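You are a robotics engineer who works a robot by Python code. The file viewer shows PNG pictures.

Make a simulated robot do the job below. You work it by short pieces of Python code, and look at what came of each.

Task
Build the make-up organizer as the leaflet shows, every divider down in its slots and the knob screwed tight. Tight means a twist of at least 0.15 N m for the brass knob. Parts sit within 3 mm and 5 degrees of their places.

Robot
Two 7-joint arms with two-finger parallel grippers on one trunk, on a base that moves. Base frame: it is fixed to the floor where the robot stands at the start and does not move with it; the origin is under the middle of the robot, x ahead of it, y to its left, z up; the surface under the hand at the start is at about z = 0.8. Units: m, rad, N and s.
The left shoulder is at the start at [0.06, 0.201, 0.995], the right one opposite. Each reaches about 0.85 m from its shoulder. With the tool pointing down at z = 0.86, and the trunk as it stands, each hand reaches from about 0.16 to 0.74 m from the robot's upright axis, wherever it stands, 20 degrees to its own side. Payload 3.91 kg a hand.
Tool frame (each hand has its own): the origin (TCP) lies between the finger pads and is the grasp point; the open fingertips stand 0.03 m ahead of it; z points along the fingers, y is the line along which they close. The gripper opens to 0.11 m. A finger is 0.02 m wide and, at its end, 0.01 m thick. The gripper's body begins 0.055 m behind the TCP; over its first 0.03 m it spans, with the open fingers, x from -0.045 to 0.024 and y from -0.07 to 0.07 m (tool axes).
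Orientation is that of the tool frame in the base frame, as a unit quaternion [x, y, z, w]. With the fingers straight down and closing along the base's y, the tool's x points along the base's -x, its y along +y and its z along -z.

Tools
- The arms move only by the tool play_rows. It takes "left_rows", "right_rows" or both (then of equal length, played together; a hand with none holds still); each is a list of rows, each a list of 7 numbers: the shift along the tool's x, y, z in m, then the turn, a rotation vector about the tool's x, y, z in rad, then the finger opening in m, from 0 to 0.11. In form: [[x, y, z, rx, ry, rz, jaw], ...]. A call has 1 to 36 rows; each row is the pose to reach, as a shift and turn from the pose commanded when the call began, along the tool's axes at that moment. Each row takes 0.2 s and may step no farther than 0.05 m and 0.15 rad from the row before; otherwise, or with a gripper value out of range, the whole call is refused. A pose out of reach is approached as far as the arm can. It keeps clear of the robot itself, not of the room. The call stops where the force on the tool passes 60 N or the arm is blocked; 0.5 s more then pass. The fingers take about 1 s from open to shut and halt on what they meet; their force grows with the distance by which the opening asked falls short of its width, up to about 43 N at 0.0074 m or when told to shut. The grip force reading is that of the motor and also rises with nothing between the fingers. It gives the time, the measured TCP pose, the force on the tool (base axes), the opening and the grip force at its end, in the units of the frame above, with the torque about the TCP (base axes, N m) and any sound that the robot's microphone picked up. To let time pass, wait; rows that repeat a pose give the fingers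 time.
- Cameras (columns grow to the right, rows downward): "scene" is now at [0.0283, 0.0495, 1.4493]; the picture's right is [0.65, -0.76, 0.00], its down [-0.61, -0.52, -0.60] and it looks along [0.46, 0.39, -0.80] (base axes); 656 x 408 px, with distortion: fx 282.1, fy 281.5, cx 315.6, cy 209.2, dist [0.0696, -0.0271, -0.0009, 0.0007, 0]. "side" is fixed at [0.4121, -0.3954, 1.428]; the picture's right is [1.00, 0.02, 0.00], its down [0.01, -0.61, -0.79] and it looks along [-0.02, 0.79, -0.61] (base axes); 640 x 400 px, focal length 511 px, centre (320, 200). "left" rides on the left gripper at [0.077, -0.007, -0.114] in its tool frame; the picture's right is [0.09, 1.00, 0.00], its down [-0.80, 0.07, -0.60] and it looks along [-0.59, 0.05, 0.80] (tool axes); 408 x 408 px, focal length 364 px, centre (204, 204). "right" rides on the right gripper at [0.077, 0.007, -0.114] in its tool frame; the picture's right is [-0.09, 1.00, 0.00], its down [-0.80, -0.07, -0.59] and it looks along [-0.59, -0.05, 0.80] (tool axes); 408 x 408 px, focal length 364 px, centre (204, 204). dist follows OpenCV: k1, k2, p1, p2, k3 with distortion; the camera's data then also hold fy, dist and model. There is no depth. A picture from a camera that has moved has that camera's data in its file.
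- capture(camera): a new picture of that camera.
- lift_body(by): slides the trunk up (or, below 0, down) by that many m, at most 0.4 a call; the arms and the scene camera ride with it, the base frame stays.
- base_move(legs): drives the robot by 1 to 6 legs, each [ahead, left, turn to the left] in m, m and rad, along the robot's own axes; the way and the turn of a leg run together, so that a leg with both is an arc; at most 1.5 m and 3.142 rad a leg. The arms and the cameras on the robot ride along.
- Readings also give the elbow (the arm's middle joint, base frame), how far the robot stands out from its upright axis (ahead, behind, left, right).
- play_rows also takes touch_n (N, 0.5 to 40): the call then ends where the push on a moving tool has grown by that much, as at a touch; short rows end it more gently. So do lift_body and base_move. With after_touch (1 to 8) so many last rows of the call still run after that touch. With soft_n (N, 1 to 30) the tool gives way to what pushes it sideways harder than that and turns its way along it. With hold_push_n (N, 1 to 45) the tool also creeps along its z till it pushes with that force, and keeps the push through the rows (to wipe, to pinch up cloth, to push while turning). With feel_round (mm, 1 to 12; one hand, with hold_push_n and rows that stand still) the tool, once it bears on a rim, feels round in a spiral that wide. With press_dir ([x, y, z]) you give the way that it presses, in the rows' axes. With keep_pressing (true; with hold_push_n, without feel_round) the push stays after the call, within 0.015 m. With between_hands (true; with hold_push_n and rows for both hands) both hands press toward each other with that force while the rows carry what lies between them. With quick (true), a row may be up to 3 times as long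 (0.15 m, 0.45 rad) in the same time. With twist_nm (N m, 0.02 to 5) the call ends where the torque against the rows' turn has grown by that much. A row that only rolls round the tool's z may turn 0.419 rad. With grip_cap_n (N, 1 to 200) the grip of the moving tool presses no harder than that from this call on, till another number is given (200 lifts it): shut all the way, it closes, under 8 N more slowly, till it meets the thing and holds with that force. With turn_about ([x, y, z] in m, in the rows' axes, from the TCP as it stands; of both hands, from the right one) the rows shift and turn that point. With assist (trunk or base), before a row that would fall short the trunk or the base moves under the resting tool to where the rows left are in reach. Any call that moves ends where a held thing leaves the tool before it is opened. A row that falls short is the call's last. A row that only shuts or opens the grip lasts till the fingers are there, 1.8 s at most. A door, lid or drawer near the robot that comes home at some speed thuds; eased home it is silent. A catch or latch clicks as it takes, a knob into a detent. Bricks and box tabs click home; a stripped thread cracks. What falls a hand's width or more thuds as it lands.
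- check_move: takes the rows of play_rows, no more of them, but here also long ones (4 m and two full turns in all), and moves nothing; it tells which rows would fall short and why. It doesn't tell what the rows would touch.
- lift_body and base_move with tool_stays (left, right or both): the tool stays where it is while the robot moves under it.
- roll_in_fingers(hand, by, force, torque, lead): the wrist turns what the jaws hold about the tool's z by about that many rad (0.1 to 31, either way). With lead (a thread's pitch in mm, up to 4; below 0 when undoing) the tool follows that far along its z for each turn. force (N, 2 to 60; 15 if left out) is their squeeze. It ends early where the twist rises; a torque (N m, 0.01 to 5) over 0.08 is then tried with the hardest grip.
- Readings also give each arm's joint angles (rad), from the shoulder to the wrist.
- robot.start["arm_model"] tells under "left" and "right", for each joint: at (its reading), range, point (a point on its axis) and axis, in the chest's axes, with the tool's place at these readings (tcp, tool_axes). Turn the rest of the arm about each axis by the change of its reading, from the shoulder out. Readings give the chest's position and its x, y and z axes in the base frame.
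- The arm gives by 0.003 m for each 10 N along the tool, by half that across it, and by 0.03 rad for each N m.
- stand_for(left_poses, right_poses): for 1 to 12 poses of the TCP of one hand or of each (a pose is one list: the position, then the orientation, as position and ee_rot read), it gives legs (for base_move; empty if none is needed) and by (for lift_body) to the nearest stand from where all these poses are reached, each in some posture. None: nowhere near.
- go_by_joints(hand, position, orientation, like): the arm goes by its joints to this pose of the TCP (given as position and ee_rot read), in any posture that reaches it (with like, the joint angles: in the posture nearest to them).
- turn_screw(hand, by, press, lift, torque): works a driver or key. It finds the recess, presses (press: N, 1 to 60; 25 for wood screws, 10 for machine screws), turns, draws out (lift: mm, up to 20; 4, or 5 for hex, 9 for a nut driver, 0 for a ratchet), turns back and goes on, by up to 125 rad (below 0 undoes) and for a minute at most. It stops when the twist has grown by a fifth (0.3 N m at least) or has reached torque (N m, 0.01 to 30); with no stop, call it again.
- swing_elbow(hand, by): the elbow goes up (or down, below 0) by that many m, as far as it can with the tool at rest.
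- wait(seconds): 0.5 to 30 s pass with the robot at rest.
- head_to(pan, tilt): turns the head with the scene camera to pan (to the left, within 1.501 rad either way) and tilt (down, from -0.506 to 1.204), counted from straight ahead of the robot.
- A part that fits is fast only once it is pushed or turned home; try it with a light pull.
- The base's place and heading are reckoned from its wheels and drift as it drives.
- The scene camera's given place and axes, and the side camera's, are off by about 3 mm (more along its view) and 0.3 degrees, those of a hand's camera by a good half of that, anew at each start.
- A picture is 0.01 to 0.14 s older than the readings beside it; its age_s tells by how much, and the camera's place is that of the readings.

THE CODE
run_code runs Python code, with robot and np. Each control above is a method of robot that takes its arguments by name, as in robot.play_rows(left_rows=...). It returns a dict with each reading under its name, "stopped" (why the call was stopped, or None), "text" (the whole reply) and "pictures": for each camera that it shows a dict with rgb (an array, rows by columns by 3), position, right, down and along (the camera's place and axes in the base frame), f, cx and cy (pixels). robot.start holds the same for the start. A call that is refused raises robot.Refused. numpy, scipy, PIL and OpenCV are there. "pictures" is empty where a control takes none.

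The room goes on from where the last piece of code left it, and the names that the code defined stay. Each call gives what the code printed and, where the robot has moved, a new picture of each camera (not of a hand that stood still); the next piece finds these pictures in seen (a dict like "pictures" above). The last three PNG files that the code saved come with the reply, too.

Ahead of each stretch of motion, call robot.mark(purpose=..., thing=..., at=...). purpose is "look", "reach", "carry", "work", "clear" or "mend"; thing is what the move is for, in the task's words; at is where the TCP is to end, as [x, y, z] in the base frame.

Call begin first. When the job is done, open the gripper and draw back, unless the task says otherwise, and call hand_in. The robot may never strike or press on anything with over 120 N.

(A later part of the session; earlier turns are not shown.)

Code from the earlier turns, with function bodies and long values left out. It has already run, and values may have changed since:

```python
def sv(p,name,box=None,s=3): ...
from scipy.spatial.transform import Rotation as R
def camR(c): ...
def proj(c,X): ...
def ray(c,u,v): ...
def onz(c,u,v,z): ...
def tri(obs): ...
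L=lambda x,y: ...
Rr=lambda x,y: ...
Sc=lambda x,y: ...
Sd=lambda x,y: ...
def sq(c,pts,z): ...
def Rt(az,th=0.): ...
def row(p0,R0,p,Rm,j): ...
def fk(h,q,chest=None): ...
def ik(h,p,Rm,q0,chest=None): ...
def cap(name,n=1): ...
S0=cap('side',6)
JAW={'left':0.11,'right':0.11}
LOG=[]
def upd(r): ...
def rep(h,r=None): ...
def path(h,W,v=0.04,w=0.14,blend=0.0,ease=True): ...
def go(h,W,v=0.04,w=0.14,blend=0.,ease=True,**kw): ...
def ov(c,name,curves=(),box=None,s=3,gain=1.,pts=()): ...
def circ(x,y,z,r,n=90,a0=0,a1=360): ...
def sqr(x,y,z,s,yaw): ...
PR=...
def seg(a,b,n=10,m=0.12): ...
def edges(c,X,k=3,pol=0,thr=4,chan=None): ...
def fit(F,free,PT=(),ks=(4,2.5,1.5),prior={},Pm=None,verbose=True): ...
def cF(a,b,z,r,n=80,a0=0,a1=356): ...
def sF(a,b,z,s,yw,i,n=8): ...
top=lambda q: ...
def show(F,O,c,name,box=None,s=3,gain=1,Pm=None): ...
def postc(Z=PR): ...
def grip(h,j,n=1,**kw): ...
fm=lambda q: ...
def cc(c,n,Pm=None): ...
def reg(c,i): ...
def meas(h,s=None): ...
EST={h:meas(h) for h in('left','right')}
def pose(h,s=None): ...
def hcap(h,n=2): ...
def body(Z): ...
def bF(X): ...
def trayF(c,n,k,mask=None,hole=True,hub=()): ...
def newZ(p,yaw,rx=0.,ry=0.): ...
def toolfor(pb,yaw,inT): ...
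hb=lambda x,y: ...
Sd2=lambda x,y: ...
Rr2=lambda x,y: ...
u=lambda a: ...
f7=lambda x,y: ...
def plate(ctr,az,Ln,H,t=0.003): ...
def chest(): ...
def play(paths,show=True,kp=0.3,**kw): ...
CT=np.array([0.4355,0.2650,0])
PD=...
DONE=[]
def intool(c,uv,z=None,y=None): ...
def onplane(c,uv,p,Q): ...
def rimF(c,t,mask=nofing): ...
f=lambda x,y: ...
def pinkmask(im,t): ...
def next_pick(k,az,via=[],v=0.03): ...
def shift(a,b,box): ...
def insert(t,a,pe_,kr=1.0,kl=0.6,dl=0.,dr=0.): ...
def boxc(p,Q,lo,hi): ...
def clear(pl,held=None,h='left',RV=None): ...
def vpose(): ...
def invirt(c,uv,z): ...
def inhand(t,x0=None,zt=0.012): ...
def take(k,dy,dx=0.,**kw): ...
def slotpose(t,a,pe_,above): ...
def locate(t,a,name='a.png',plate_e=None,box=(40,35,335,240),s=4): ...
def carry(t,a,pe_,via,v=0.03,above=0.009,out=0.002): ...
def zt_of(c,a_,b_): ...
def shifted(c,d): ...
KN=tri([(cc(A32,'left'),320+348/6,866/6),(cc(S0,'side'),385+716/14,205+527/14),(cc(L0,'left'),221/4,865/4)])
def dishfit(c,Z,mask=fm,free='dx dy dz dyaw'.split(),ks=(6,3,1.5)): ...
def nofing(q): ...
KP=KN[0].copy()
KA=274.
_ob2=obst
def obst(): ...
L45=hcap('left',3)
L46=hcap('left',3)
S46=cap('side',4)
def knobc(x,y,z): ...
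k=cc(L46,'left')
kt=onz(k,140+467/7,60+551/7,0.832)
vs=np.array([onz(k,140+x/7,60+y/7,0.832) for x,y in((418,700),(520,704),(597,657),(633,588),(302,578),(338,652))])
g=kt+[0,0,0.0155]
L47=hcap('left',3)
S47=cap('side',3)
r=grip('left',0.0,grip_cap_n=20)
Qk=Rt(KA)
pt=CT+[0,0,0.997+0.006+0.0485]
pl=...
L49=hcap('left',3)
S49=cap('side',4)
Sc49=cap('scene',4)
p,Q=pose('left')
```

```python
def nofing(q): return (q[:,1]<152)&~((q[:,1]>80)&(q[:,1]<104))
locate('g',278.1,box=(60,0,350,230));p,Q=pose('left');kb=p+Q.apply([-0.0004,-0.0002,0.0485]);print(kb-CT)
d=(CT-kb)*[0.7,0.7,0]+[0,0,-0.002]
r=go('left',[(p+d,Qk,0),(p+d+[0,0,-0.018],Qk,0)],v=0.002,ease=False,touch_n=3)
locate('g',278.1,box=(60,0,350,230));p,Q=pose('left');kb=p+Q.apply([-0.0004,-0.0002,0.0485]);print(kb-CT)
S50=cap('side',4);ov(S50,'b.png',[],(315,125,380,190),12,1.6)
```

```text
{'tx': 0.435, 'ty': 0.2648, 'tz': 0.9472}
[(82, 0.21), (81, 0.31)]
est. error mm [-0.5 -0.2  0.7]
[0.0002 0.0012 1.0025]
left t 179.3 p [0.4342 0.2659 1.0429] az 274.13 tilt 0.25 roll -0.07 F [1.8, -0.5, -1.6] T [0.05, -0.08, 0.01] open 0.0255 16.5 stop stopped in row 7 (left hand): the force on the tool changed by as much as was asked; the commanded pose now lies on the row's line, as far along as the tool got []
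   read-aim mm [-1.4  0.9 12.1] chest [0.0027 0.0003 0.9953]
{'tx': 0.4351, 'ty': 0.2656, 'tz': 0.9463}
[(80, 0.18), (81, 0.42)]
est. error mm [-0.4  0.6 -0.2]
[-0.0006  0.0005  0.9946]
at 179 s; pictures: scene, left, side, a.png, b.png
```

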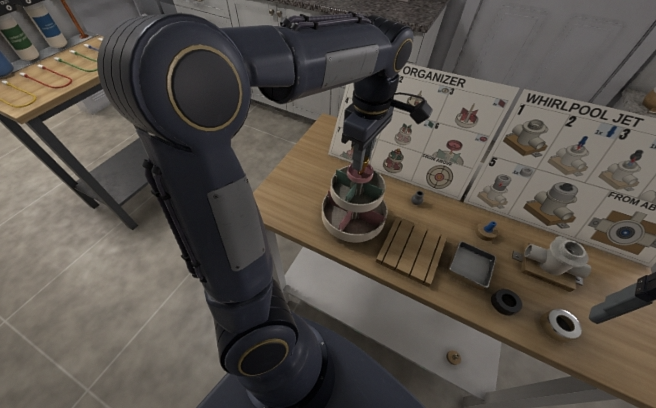

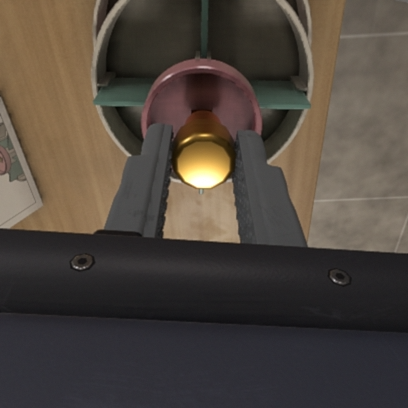

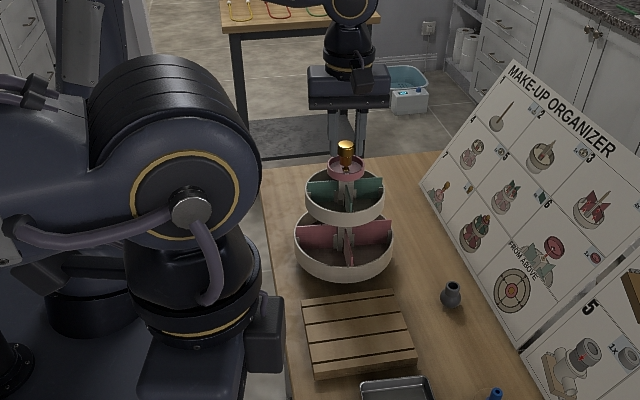

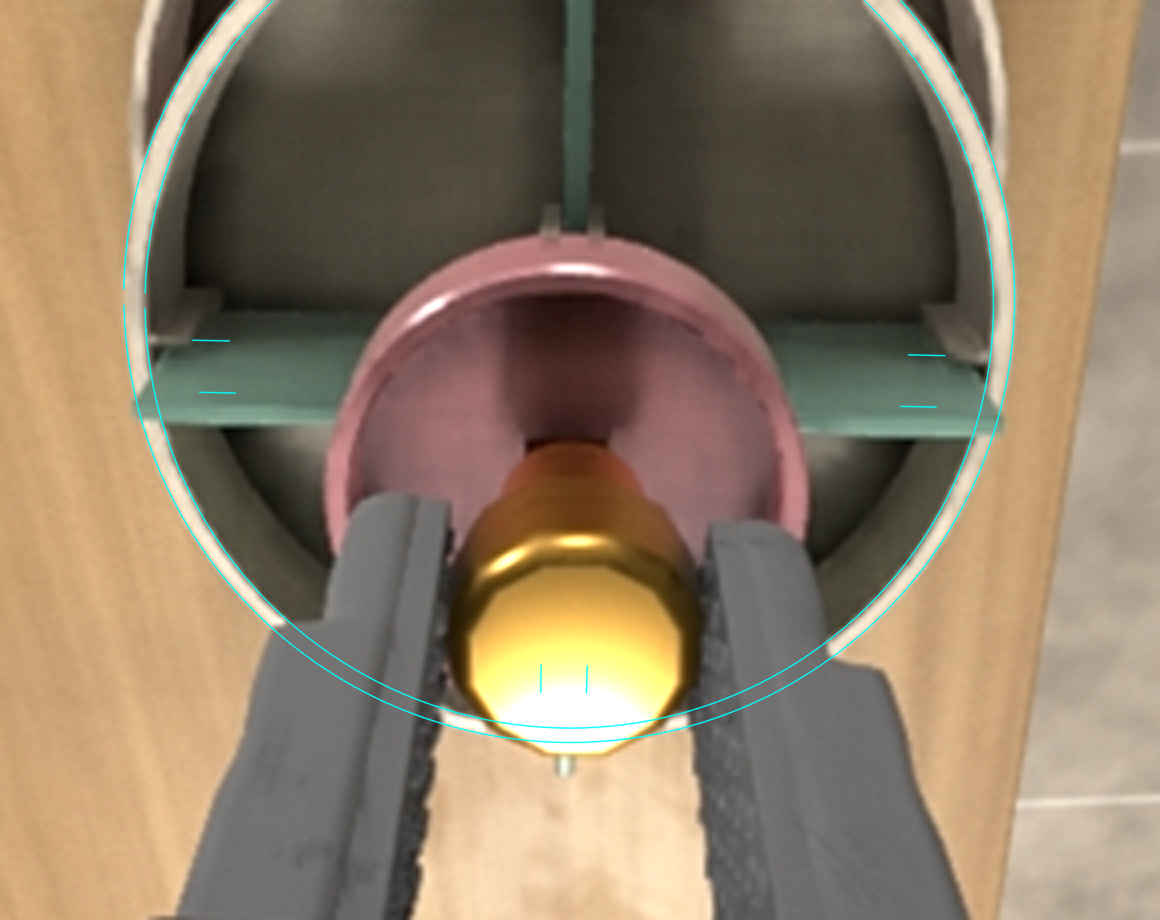

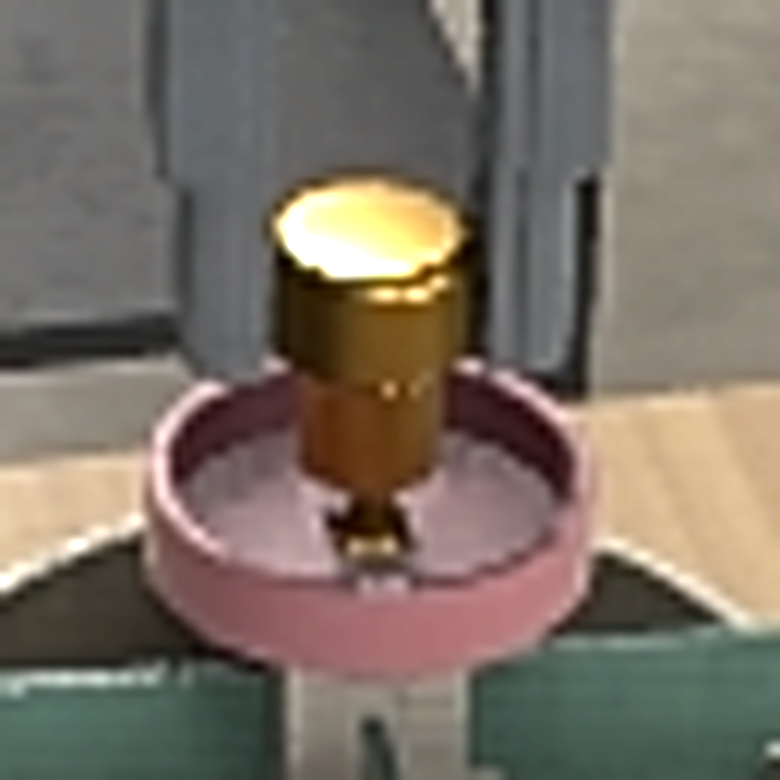

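```python
p,Q=pose('left')
robot.mark(purpose='work',thing='brass knob',at=[float(CT[0]),float(CT[1]),1.033])
pc=p+[0.0005,-0.0003,0]
pl=[(pc,Rt(KA),0)]*3+[(pc,Rt(KA-d_),0) for d_ in [5,13]+list(np.arange(28,181,15.2))]
rows=[row(p,Q,*x) for x in pl];print(len(rows),rows[-1])
try:
    r=play({'left':pl},hold_push_n=3,twist_nm=0.15)
    print(r['text'])
except robot.Refused as e: print('refused',e)
S51=cap('side',4);ov(S51,'b.png',[],(315,125,380,190),12,1.6)
```

```text
16 [0.0003352614571974733, -0.000477069798617432, 2.04023649696385e-06, 0.006734153504126146, -0.0019864334179692136, -3.139242463934237, 0.0]
left t 183.3 p [0.4352 0.2643 1.0349] az 93.73 tilt 0.07 roll 0.41 F [3.8, -2.4, 3.4] T [-0.09, -0.04, 0.01] open 0.0255 16.3 stop None []
   read-aim mm [ 0.1 -0.4 -8.4] chest [ 0.0027 -0.      0.9954]
time: 183.3
left_position: [0.4352, 0.2643, 1.0349]
left_ee_rot: [0.684, 0.73, 0.003, 0.002]
left_wrist_force: [3.8, -2.4, 3.4]
left_torque: [-0.09, -0.04, 0.01]
left_opening: 0.0255
left_finger_force: 16.3
left_joint angles: [-0.103, 0.213, -0.042, 1.613, -0.353, 1.346, -1.361]
left_elbow: [0.1318, 0.3082, 1.3091]
right_position: [0.3388, -0.2004, 1.1022]
right_ee_rot: [0.0, 1.0, 0.0, -0.002]
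right_wrist_force: [0.5, 0.1, 0.7]
right_torque: [-0.04, -0.03, -0.03]
right_opening: 0.11
right_finger_force: 0.0
right_joint angles: [-0.635, -0.033, -0.255, 1.747, -0.333, 1.562, 0.407]
right_elbow: [0.0529, -0.3207, 1.3086]
left joints allow a turn about the tool's z of: [1.745, -4.538]
trunk travel left (down, up): [-0.439, 0.151]
robot x, y, heading: [0.002, 0.0005, -0.001]
stands out: [0.493, 0.287, 0.372, 0.397]
chest position: [0.0027, -0.0, 0.9954]
chest axes: [[1.0, 0.0, -0.0015], [0.0, 1.0, 0.0002], [0.0015, -0.0002, 1.0]]
head pan, tilt: [0.703, 0.925]
at 183 s; pictures: scene, left, side, b.png
```

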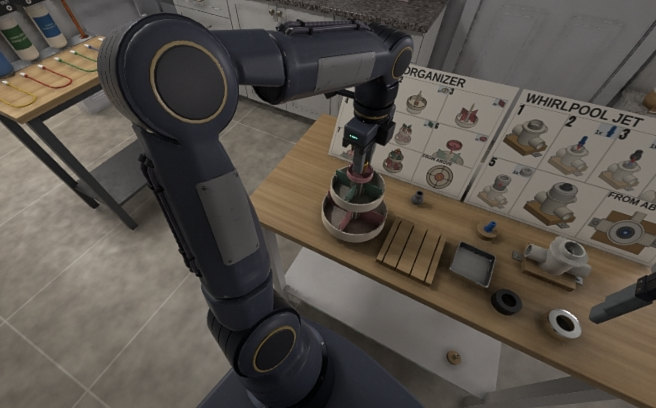

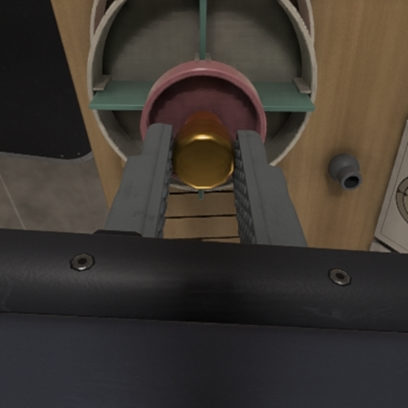

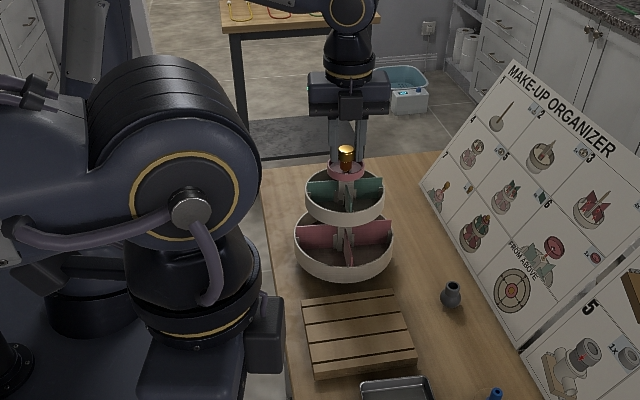

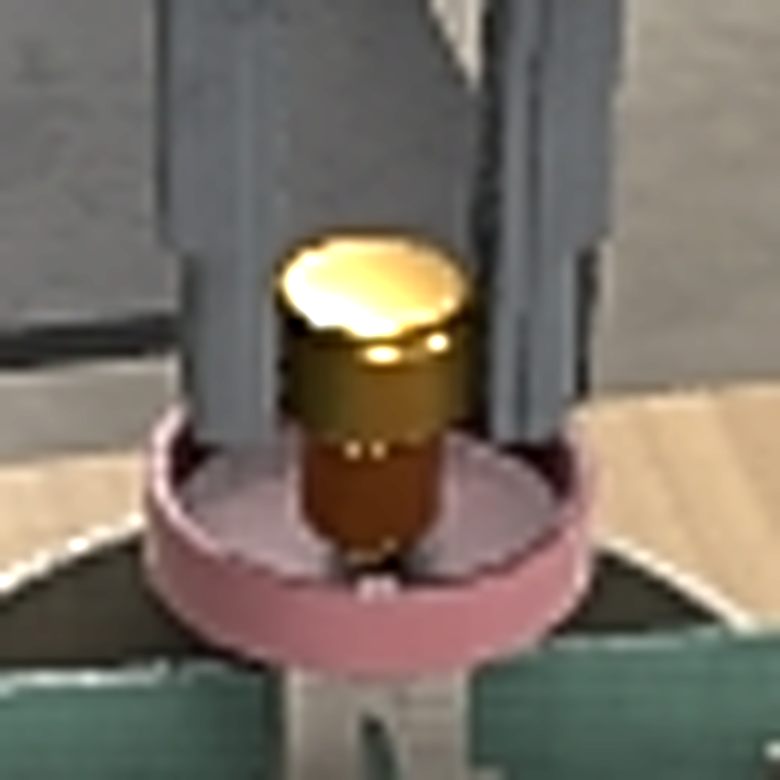

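```python
p,Q=pose('left')
play({'left':[(p+[0.0007,-0.0005,0.0003],Rt(93.7),0)]})
r=upd(robot.roll_in_fingers(hand='left',by=25,force=15,lead=1.0));print(r['text'])
EST['left']=meas('left');JAW['left']=r['left_opening']
S52=cap('side',4);ov(S52,'b.png',[],(315,125,380,190),12,1.6);ov(S52,'c.png',[],(285,125,405,290),6,1.4)
```

```text
left t 183.6 p [0.4356 0.2643 1.0349] az 93.24 tilt 0.00 roll 0.00 F [-0.8, -3.2, 0.2] T [-0.06, -0.21, 0.01] open 0.0255 17.0 stop None []
   read-aim mm [-0.1  0.5 -0.3] chest [ 0.0025 -0.      0.9953]
time: 255.4
left_position: [0.4347, 0.2639, 1.0343]
left_ee_rot: [0.07, 0.998, -0.001, -0.004]
left_wrist_force: [1.0, 0.2, 0.3]
left_mean force: [0.06, 0.0, -0.42]
left_torque: [-0.01, -0.01, -0.01]
left_opening: 0.0405
left_finger_force: 0.1
left_joint angles: [-0.119, 0.223, -0.061, 1.597, -0.342, 1.363, -0.002]
left_elbow: [0.1365, 0.3112, 1.308]
right_position: [0.3387, -0.2001, 1.1023]
right_ee_rot: [0.0, 1.0, 0.0, -0.002]
right_wrist_force: [-0.1, -0.7, -0.4]
right_mean force: [0.15, 0.18, 0.15]
right_torque: [-0.01, -0.03, 0.01]
right_opening: 0.11
right_finger_force: 0.1
right_joint angles: [-0.635, -0.033, -0.257, 1.747, -0.333, 1.562, 0.407]
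right_elbow: [0.0529, -0.3207, 1.3086]
trunk travel left (down, up): [-0.439, 0.151]
robot x, y, heading: [0.002, 0.0005, -0.001]
stands out: [0.484, 0.287, 0.37, 0.396]
chest position: [0.0009, 0.0005, 0.9957]
chest axes: [[1.0, 0.0001, -0.0013], [-0.0001, 1.0, -0.0001], [0.0013, 0.0001, 1.0]]
head pan, tilt: [0.703, 0.925]
fingers rolled: 23.736
strokes: 11
stopped: it turns too hard, or the strokes slip, at about 0.38 N m
at 255 s; pictures: scene, left, side, b.png, c.png
```

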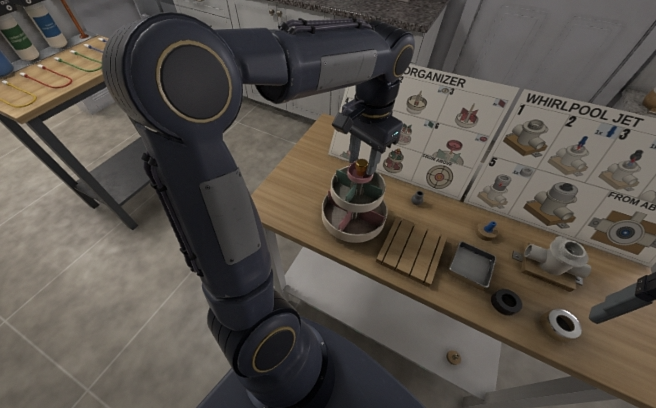

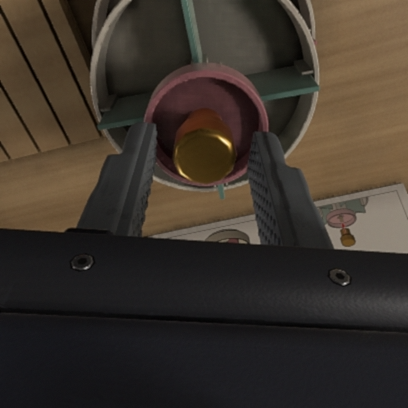

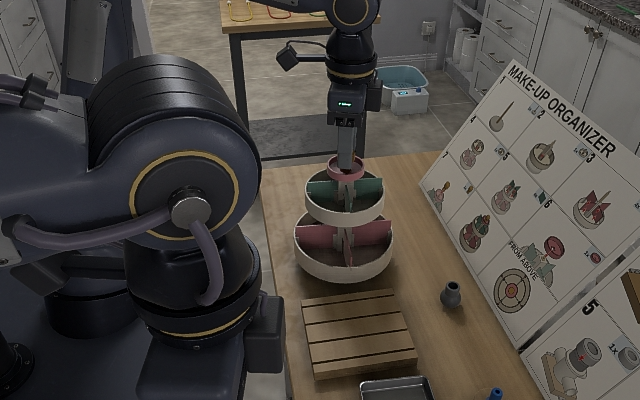

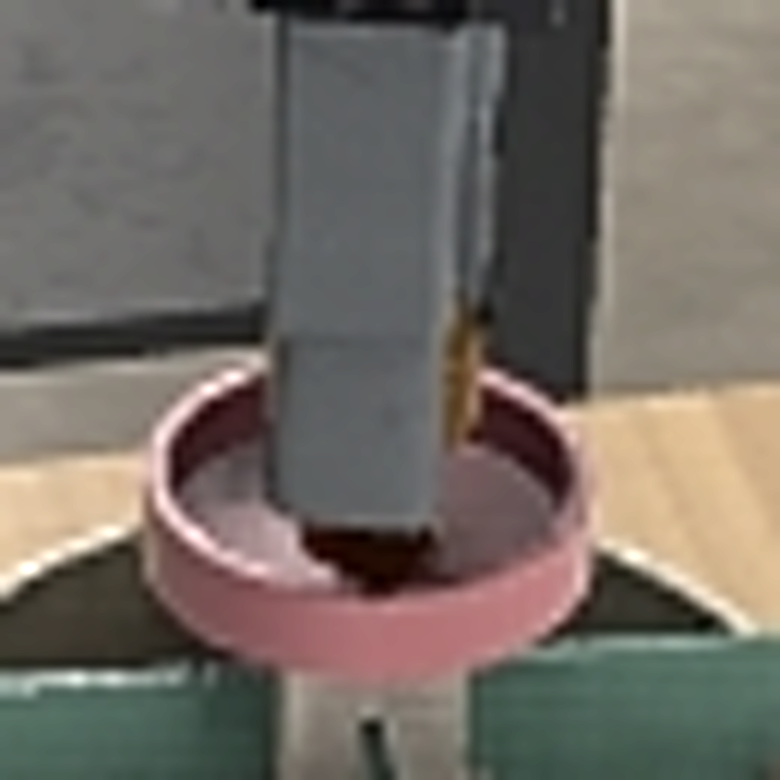

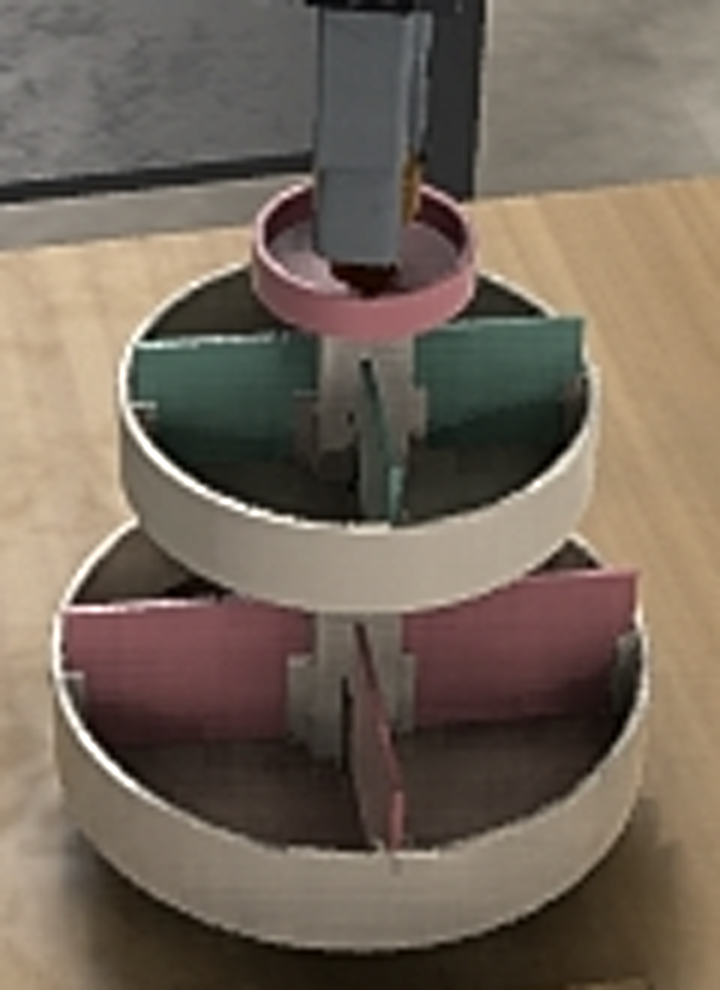

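```python
def nofing(q): return (q[:,1]<150)&~((q[:,1]>60)&(q[:,1]<130)&(q[:,0]>250))&~((q[:,1]>95)&(q[:,0]<150))
locate('g',188.1,box=(60,0,350,230))
L53=hcap('left',4);k=cc(L53,'left')
Z=dict(PR);Z.update(dx=CT[0],dy=CT[1],dz=0.9943,dR=0.029,dRi=0.0265)
m=lambda q:q[:,1]<120
fit([(L53,'left',cF('dx','dy','dz','dRi',70),-1,m)],['dx','dy'],Pm=Z)
ov(k,'b.png',[circ(*CT[:2],z,r_) for z,r_ in((1.0173,0.011),(0.9843,0.009))],(140,80,270,200),7,2.2)
ov(L53,'c.png',[],(140,80,270,200),7,2.6)
print([ (s['time'],l) for s in LOG for l in s['text'].split('\n') if 'sound' in l or 'heard' in l or 'thud' in l or 'crack' in l or 'click' in l])
```

```text
{'tx': 0.4338, 'ty': 0.2645, 'tz': 0.9454}
[(73, 0.26), (73, 0.42)]
est. error mm [-1.7 -0.5 -1.1]
{'dx': 0.4355, 'dy': 0.2653}
[(28, 0.38)]
[]
at 255 s; pictures: a.png, b.png, c.png
```

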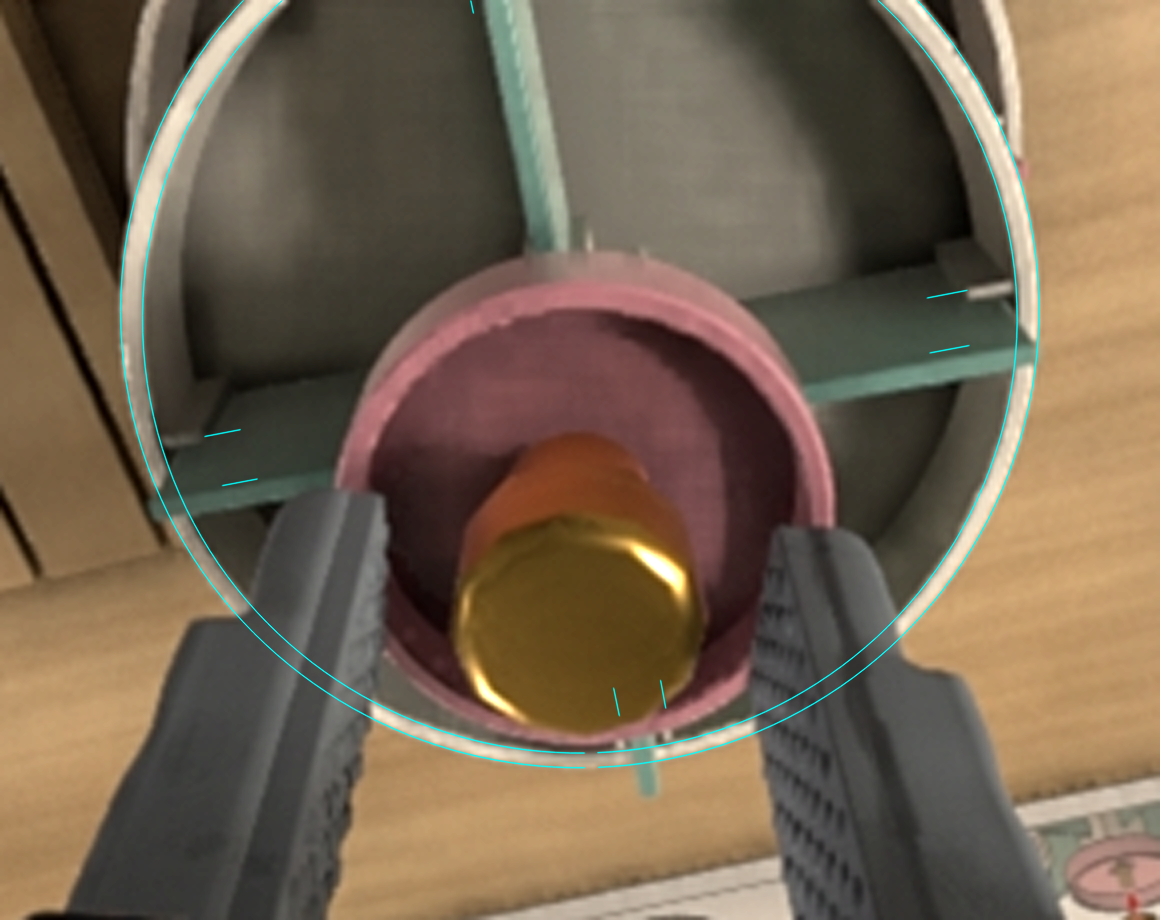

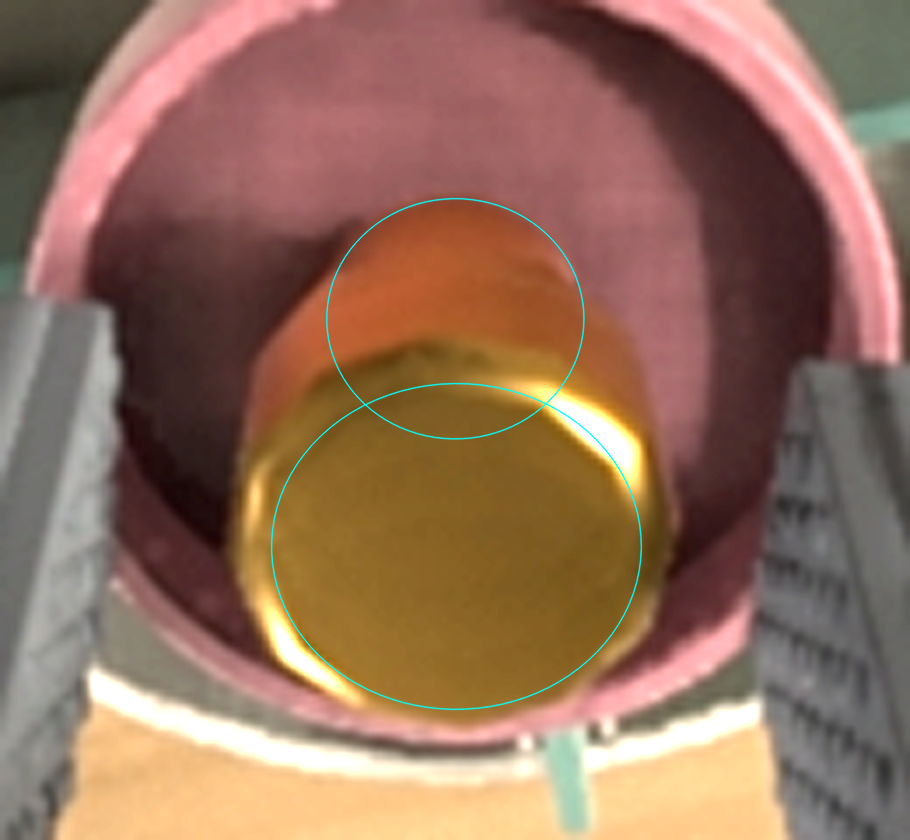

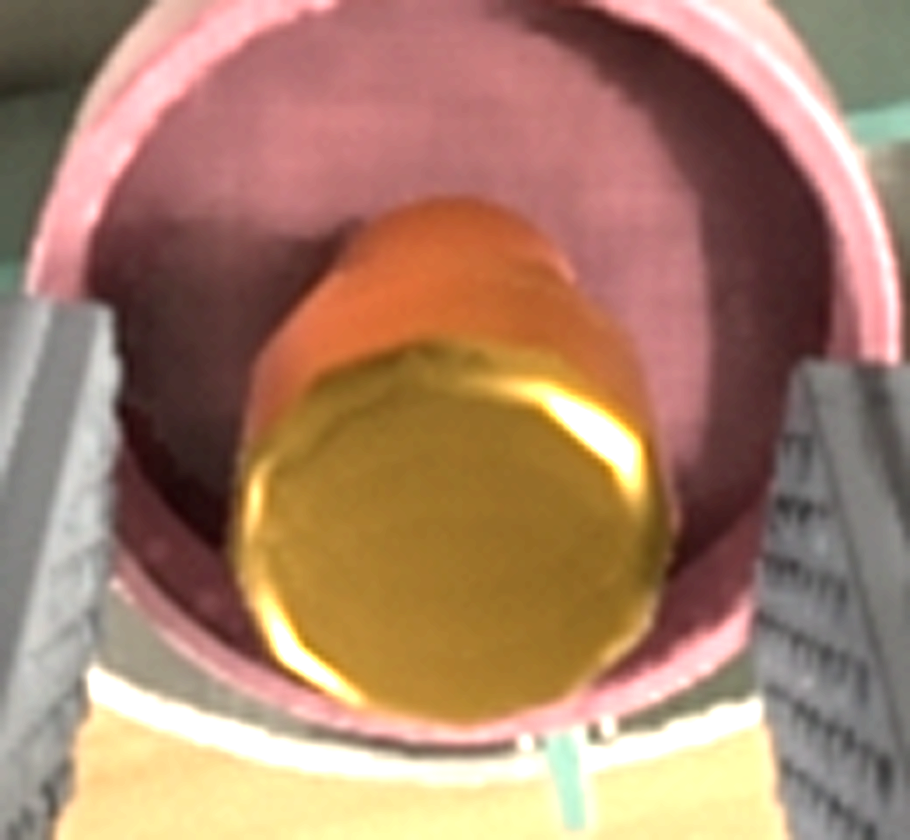

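```python
p,Q=pose('left');print(p-CT)
robot.mark(purpose='work',thing='brass knob',at=[float(CT[0]),float(CT[1]),1.033])
pc=p+(CT-p)*[0.6,0.6,0];pc[2]=1.033
play({'left':[((p+pc)/2,Q,0.036),(pc,Q,0.032)]})
r0=grip('left',0.0,grip_cap_n=25)
p,Q=pose('left')
r=play({'left':[(p,Q*R.from_rotvec([0,0,0.008*i]),0) for i in range(1,31)]},twist_nm=0.25)
print((Q.inv()*meas('left')[1]).as_rotvec());print([l for l in r['text'].split('\n') if not l.startswith(('right','chest','head','stands','trunk'))])
```

```text
[ 0.0009 -0.0006  1.0354]
left t 256.3 p [0.4362 0.2645 1.0326] az 171.98 tilt 0.56 roll -0.15 F [0.1, -0.1, 0.1] T [-0.03, 0.0, 0.05] open 0.0324 0.0 stop None []
   read-aim mm [ 0.2 -0.2 -0.4] chest [0.001  0.0005 0.9957]
left t 257.1 p [0.4361 0.2642 1.0326] az 171.98 tilt 0.56 roll -0.15 F [1.0, -0.4, 1.2] T [-0.04, -0.01, -0.01] open 0.0261 22.6 stop None []
left t 258.2 p [0.436  0.2642 1.0326] az 171.28 tilt 0.56 roll -0.16 F [2.6, -0.1, 0.2] T [-0.06, -0.02, -0.1] open 0.0261 22.0 stop stopped in row 4 (left hand): the torque grew by the amount asked; the commanded pose is now the measured one []
   read-aim mm [-0.2 -0.5 -0.1] chest [0.0012 0.0004 0.9956]
[0.     0.0008 0.0121]
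['time: 258.2', 'left_position: [0.436, 0.2642, 1.0326]', 'left_ee_rot: [0.076, 0.997, -0.001, -0.005]', 'left_wrist_force: [2.6, -0.1, 0.2]', 'left_torque: [-0.06, -0.02, -0.1]', 'left_opening: 0.0261', 'left_finger_force: 22.0', 'left_joint angles: [-0.113, 0.225, -0.061, 1.602, -0.34, 1.358, -0.017]', 'left_elbow: [0.1365, 0.3112, 1.308]', "left joints allow a turn about the tool's z of: [3.142, -3.142]", 'robot x, y, heading: [0.002, 0.0005, -0.001]', 'stopped in row 4 (left hand): the torque grew by the amount asked; the commanded pose is now the measured one']
at 258 s; pictures: scene, left, side
```

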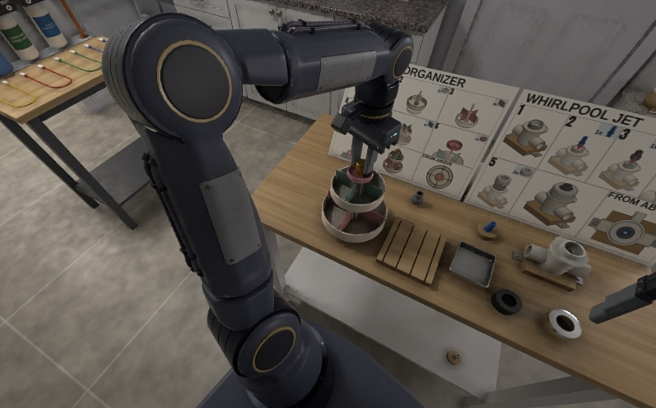

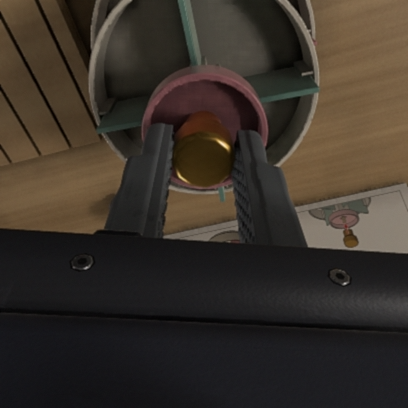

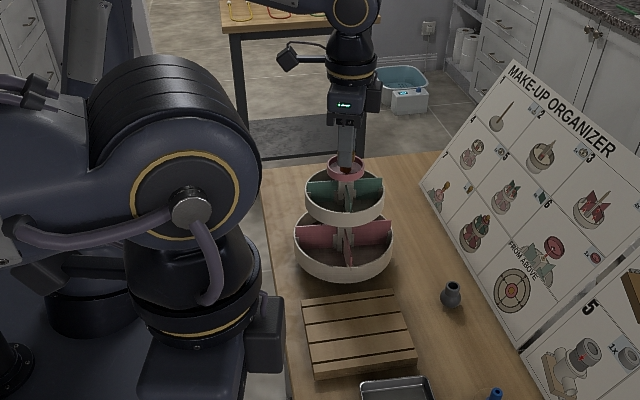

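```python
p,Q=pose('left');e=np.array([0.36,0.42,1.12])
robot.mark(purpose='clear',thing='brass knob',at=list(e))
grip('left',0.05)
go('left',[(p+[0,0,0.06],None,0.06),(e,None,0.08)],v=0.03,blend=2.5)
S60=cap('side',5);Sc60=cap('scene',5)
mdl=sum([plate(CT+(PD[t]['Ro']-PD[t]['L']/2)*u(a)+[0,0,PD[t]['zf']+PD[t]['H']+0.0005],a,PD[t]['L'],0.0,0)[:1] for t,a in DONE],[])+[circ(*CT[:2],1.0173,0.011),circ(*CT[:2],0.9943,0.029)]
ov(cc(S60,'side'),'a.png',mdl,(285,130,405,290),7,1.4);ov(Sc60,'b.png',[],(315,150,395,250),10,1.6);ov(S60,'c.png',[],(315,130,380,195),12,1.6)
for n,b in(('rack',(310,355,420,385)),('vase',(436,278,466,312)),('tin',(355,378,440,399)),('leaflet',(480,120,620,300))):print(n,shift(S0,S60,b))
```

```text
left t 259.0 p [0.4354 0.2657 1.0327] az 171.74 tilt 0.68 roll -0.16 F [0.1, 0.2, 0.3] T [0.0, -0.05, -0.01] open 0.05 0.1 stop None []
left t 261.8 p [0.3583 0.4202 1.1199] az 171.40 tilt 0.33 roll -0.25 F [0.1, -0.5, 0.2] T [-0.01, 0.06, 0.0] open 0.0808 0.1 stop None []
   read-aim mm [-1.5  0.  -0.1] chest [0.0007 0.0007 0.9957]
rack [-0.2703 -0.008 ]
vase [-0.0142  0.005 ]
tin [0.0251 0.0574]
leaflet [-0.0033  0.002 ]
at 262 s; pictures: scene, left, side, a.png, b.png, c.png
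```

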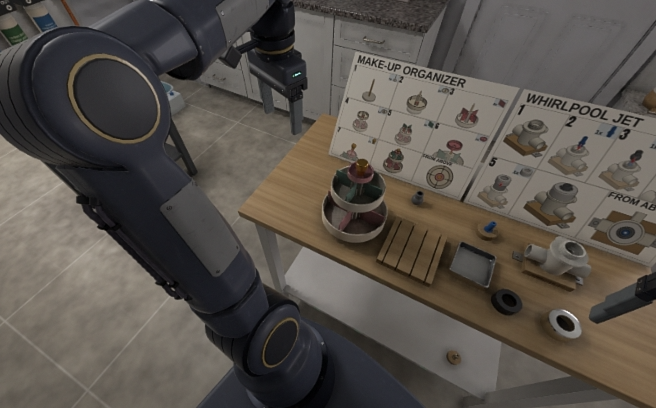

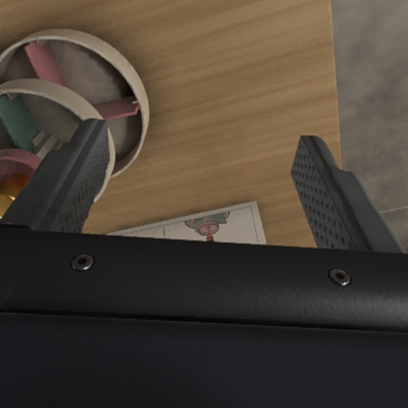

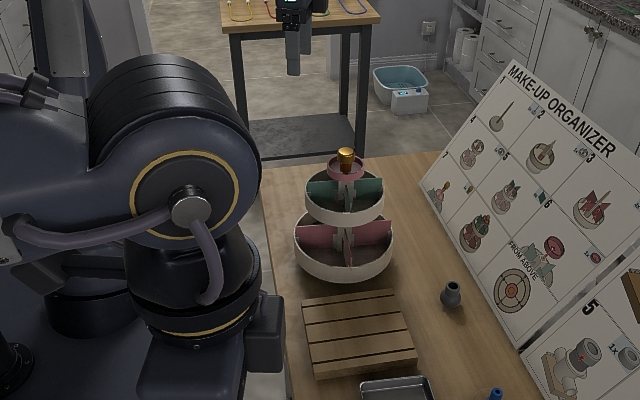

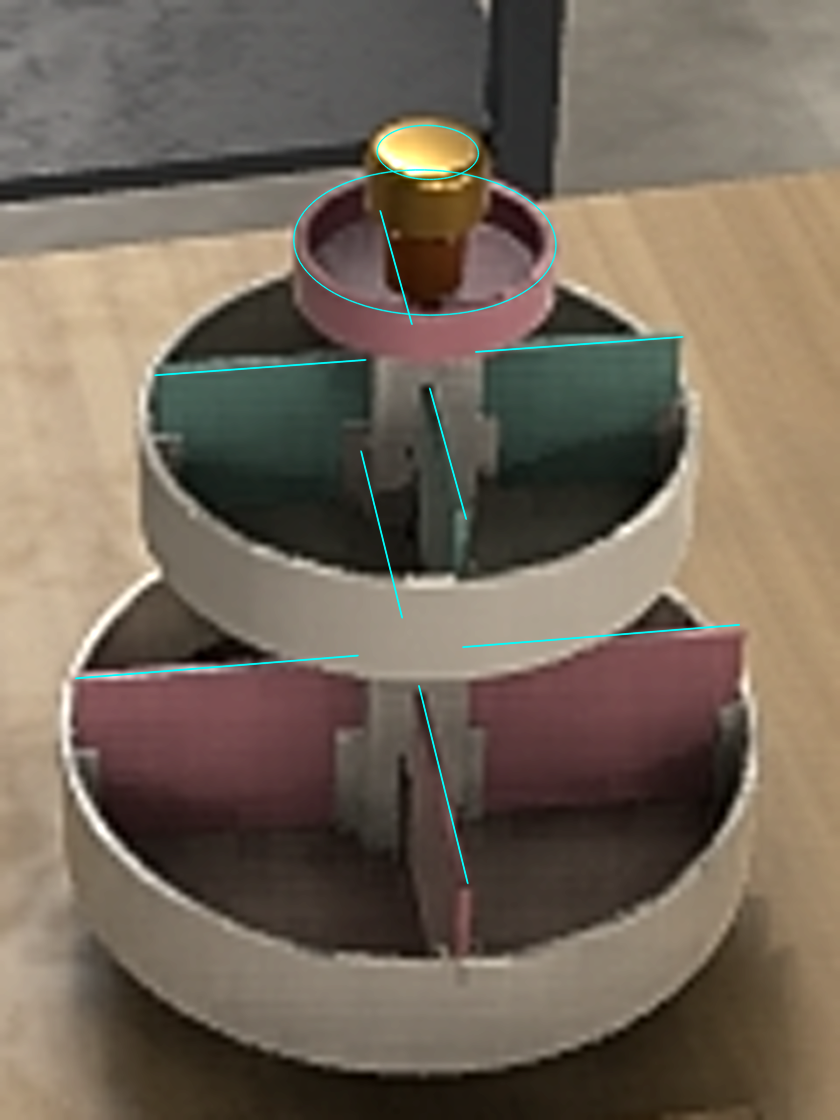

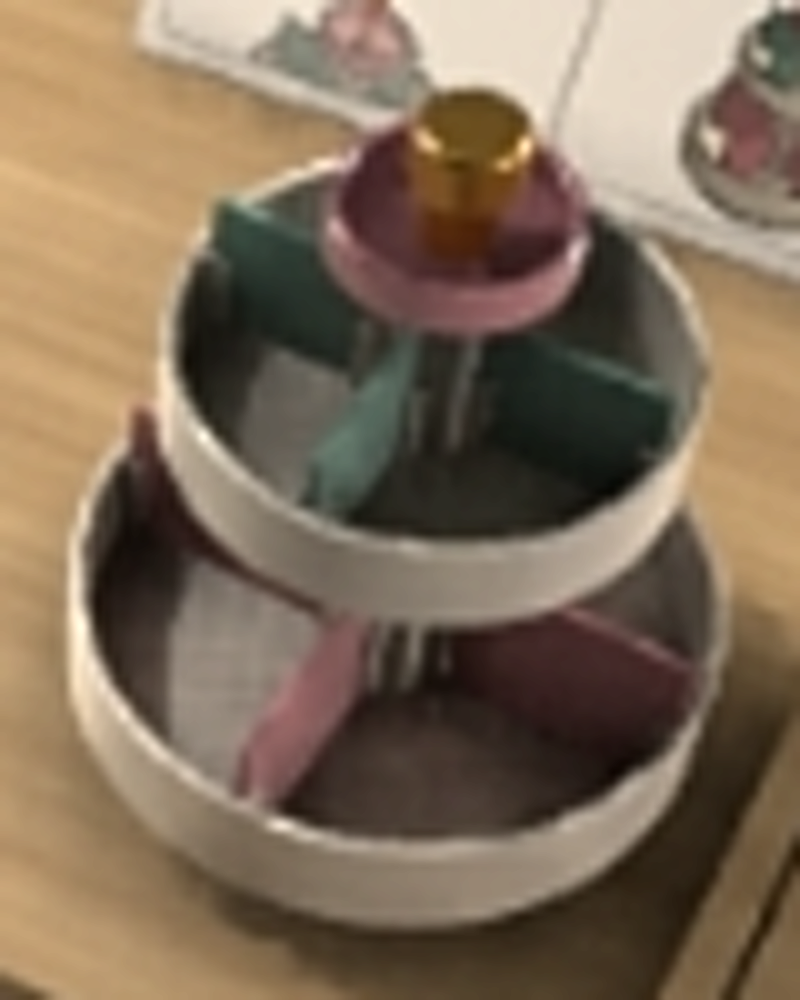

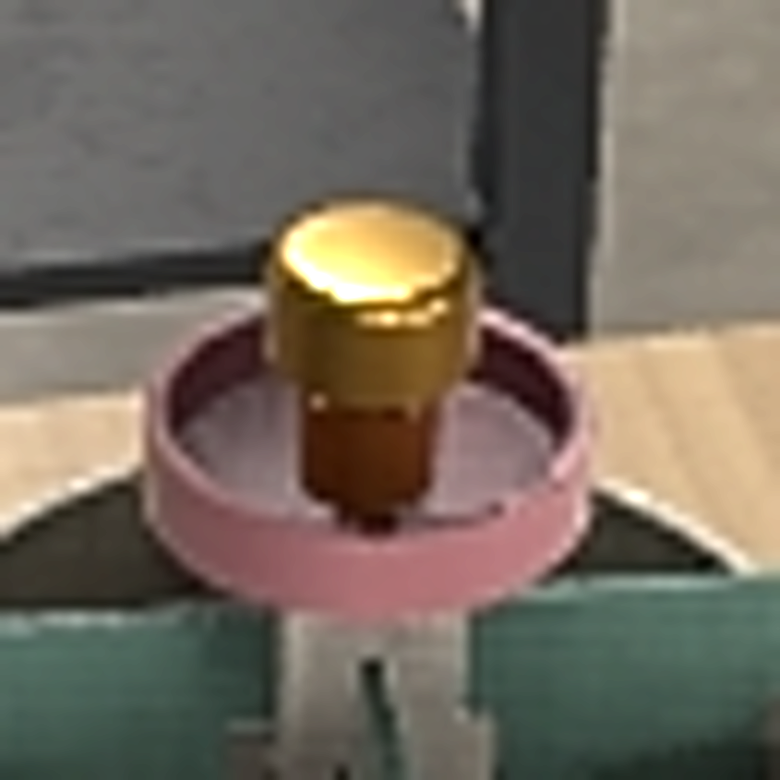

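Request:
hand_in()

```text
Handed in.
```

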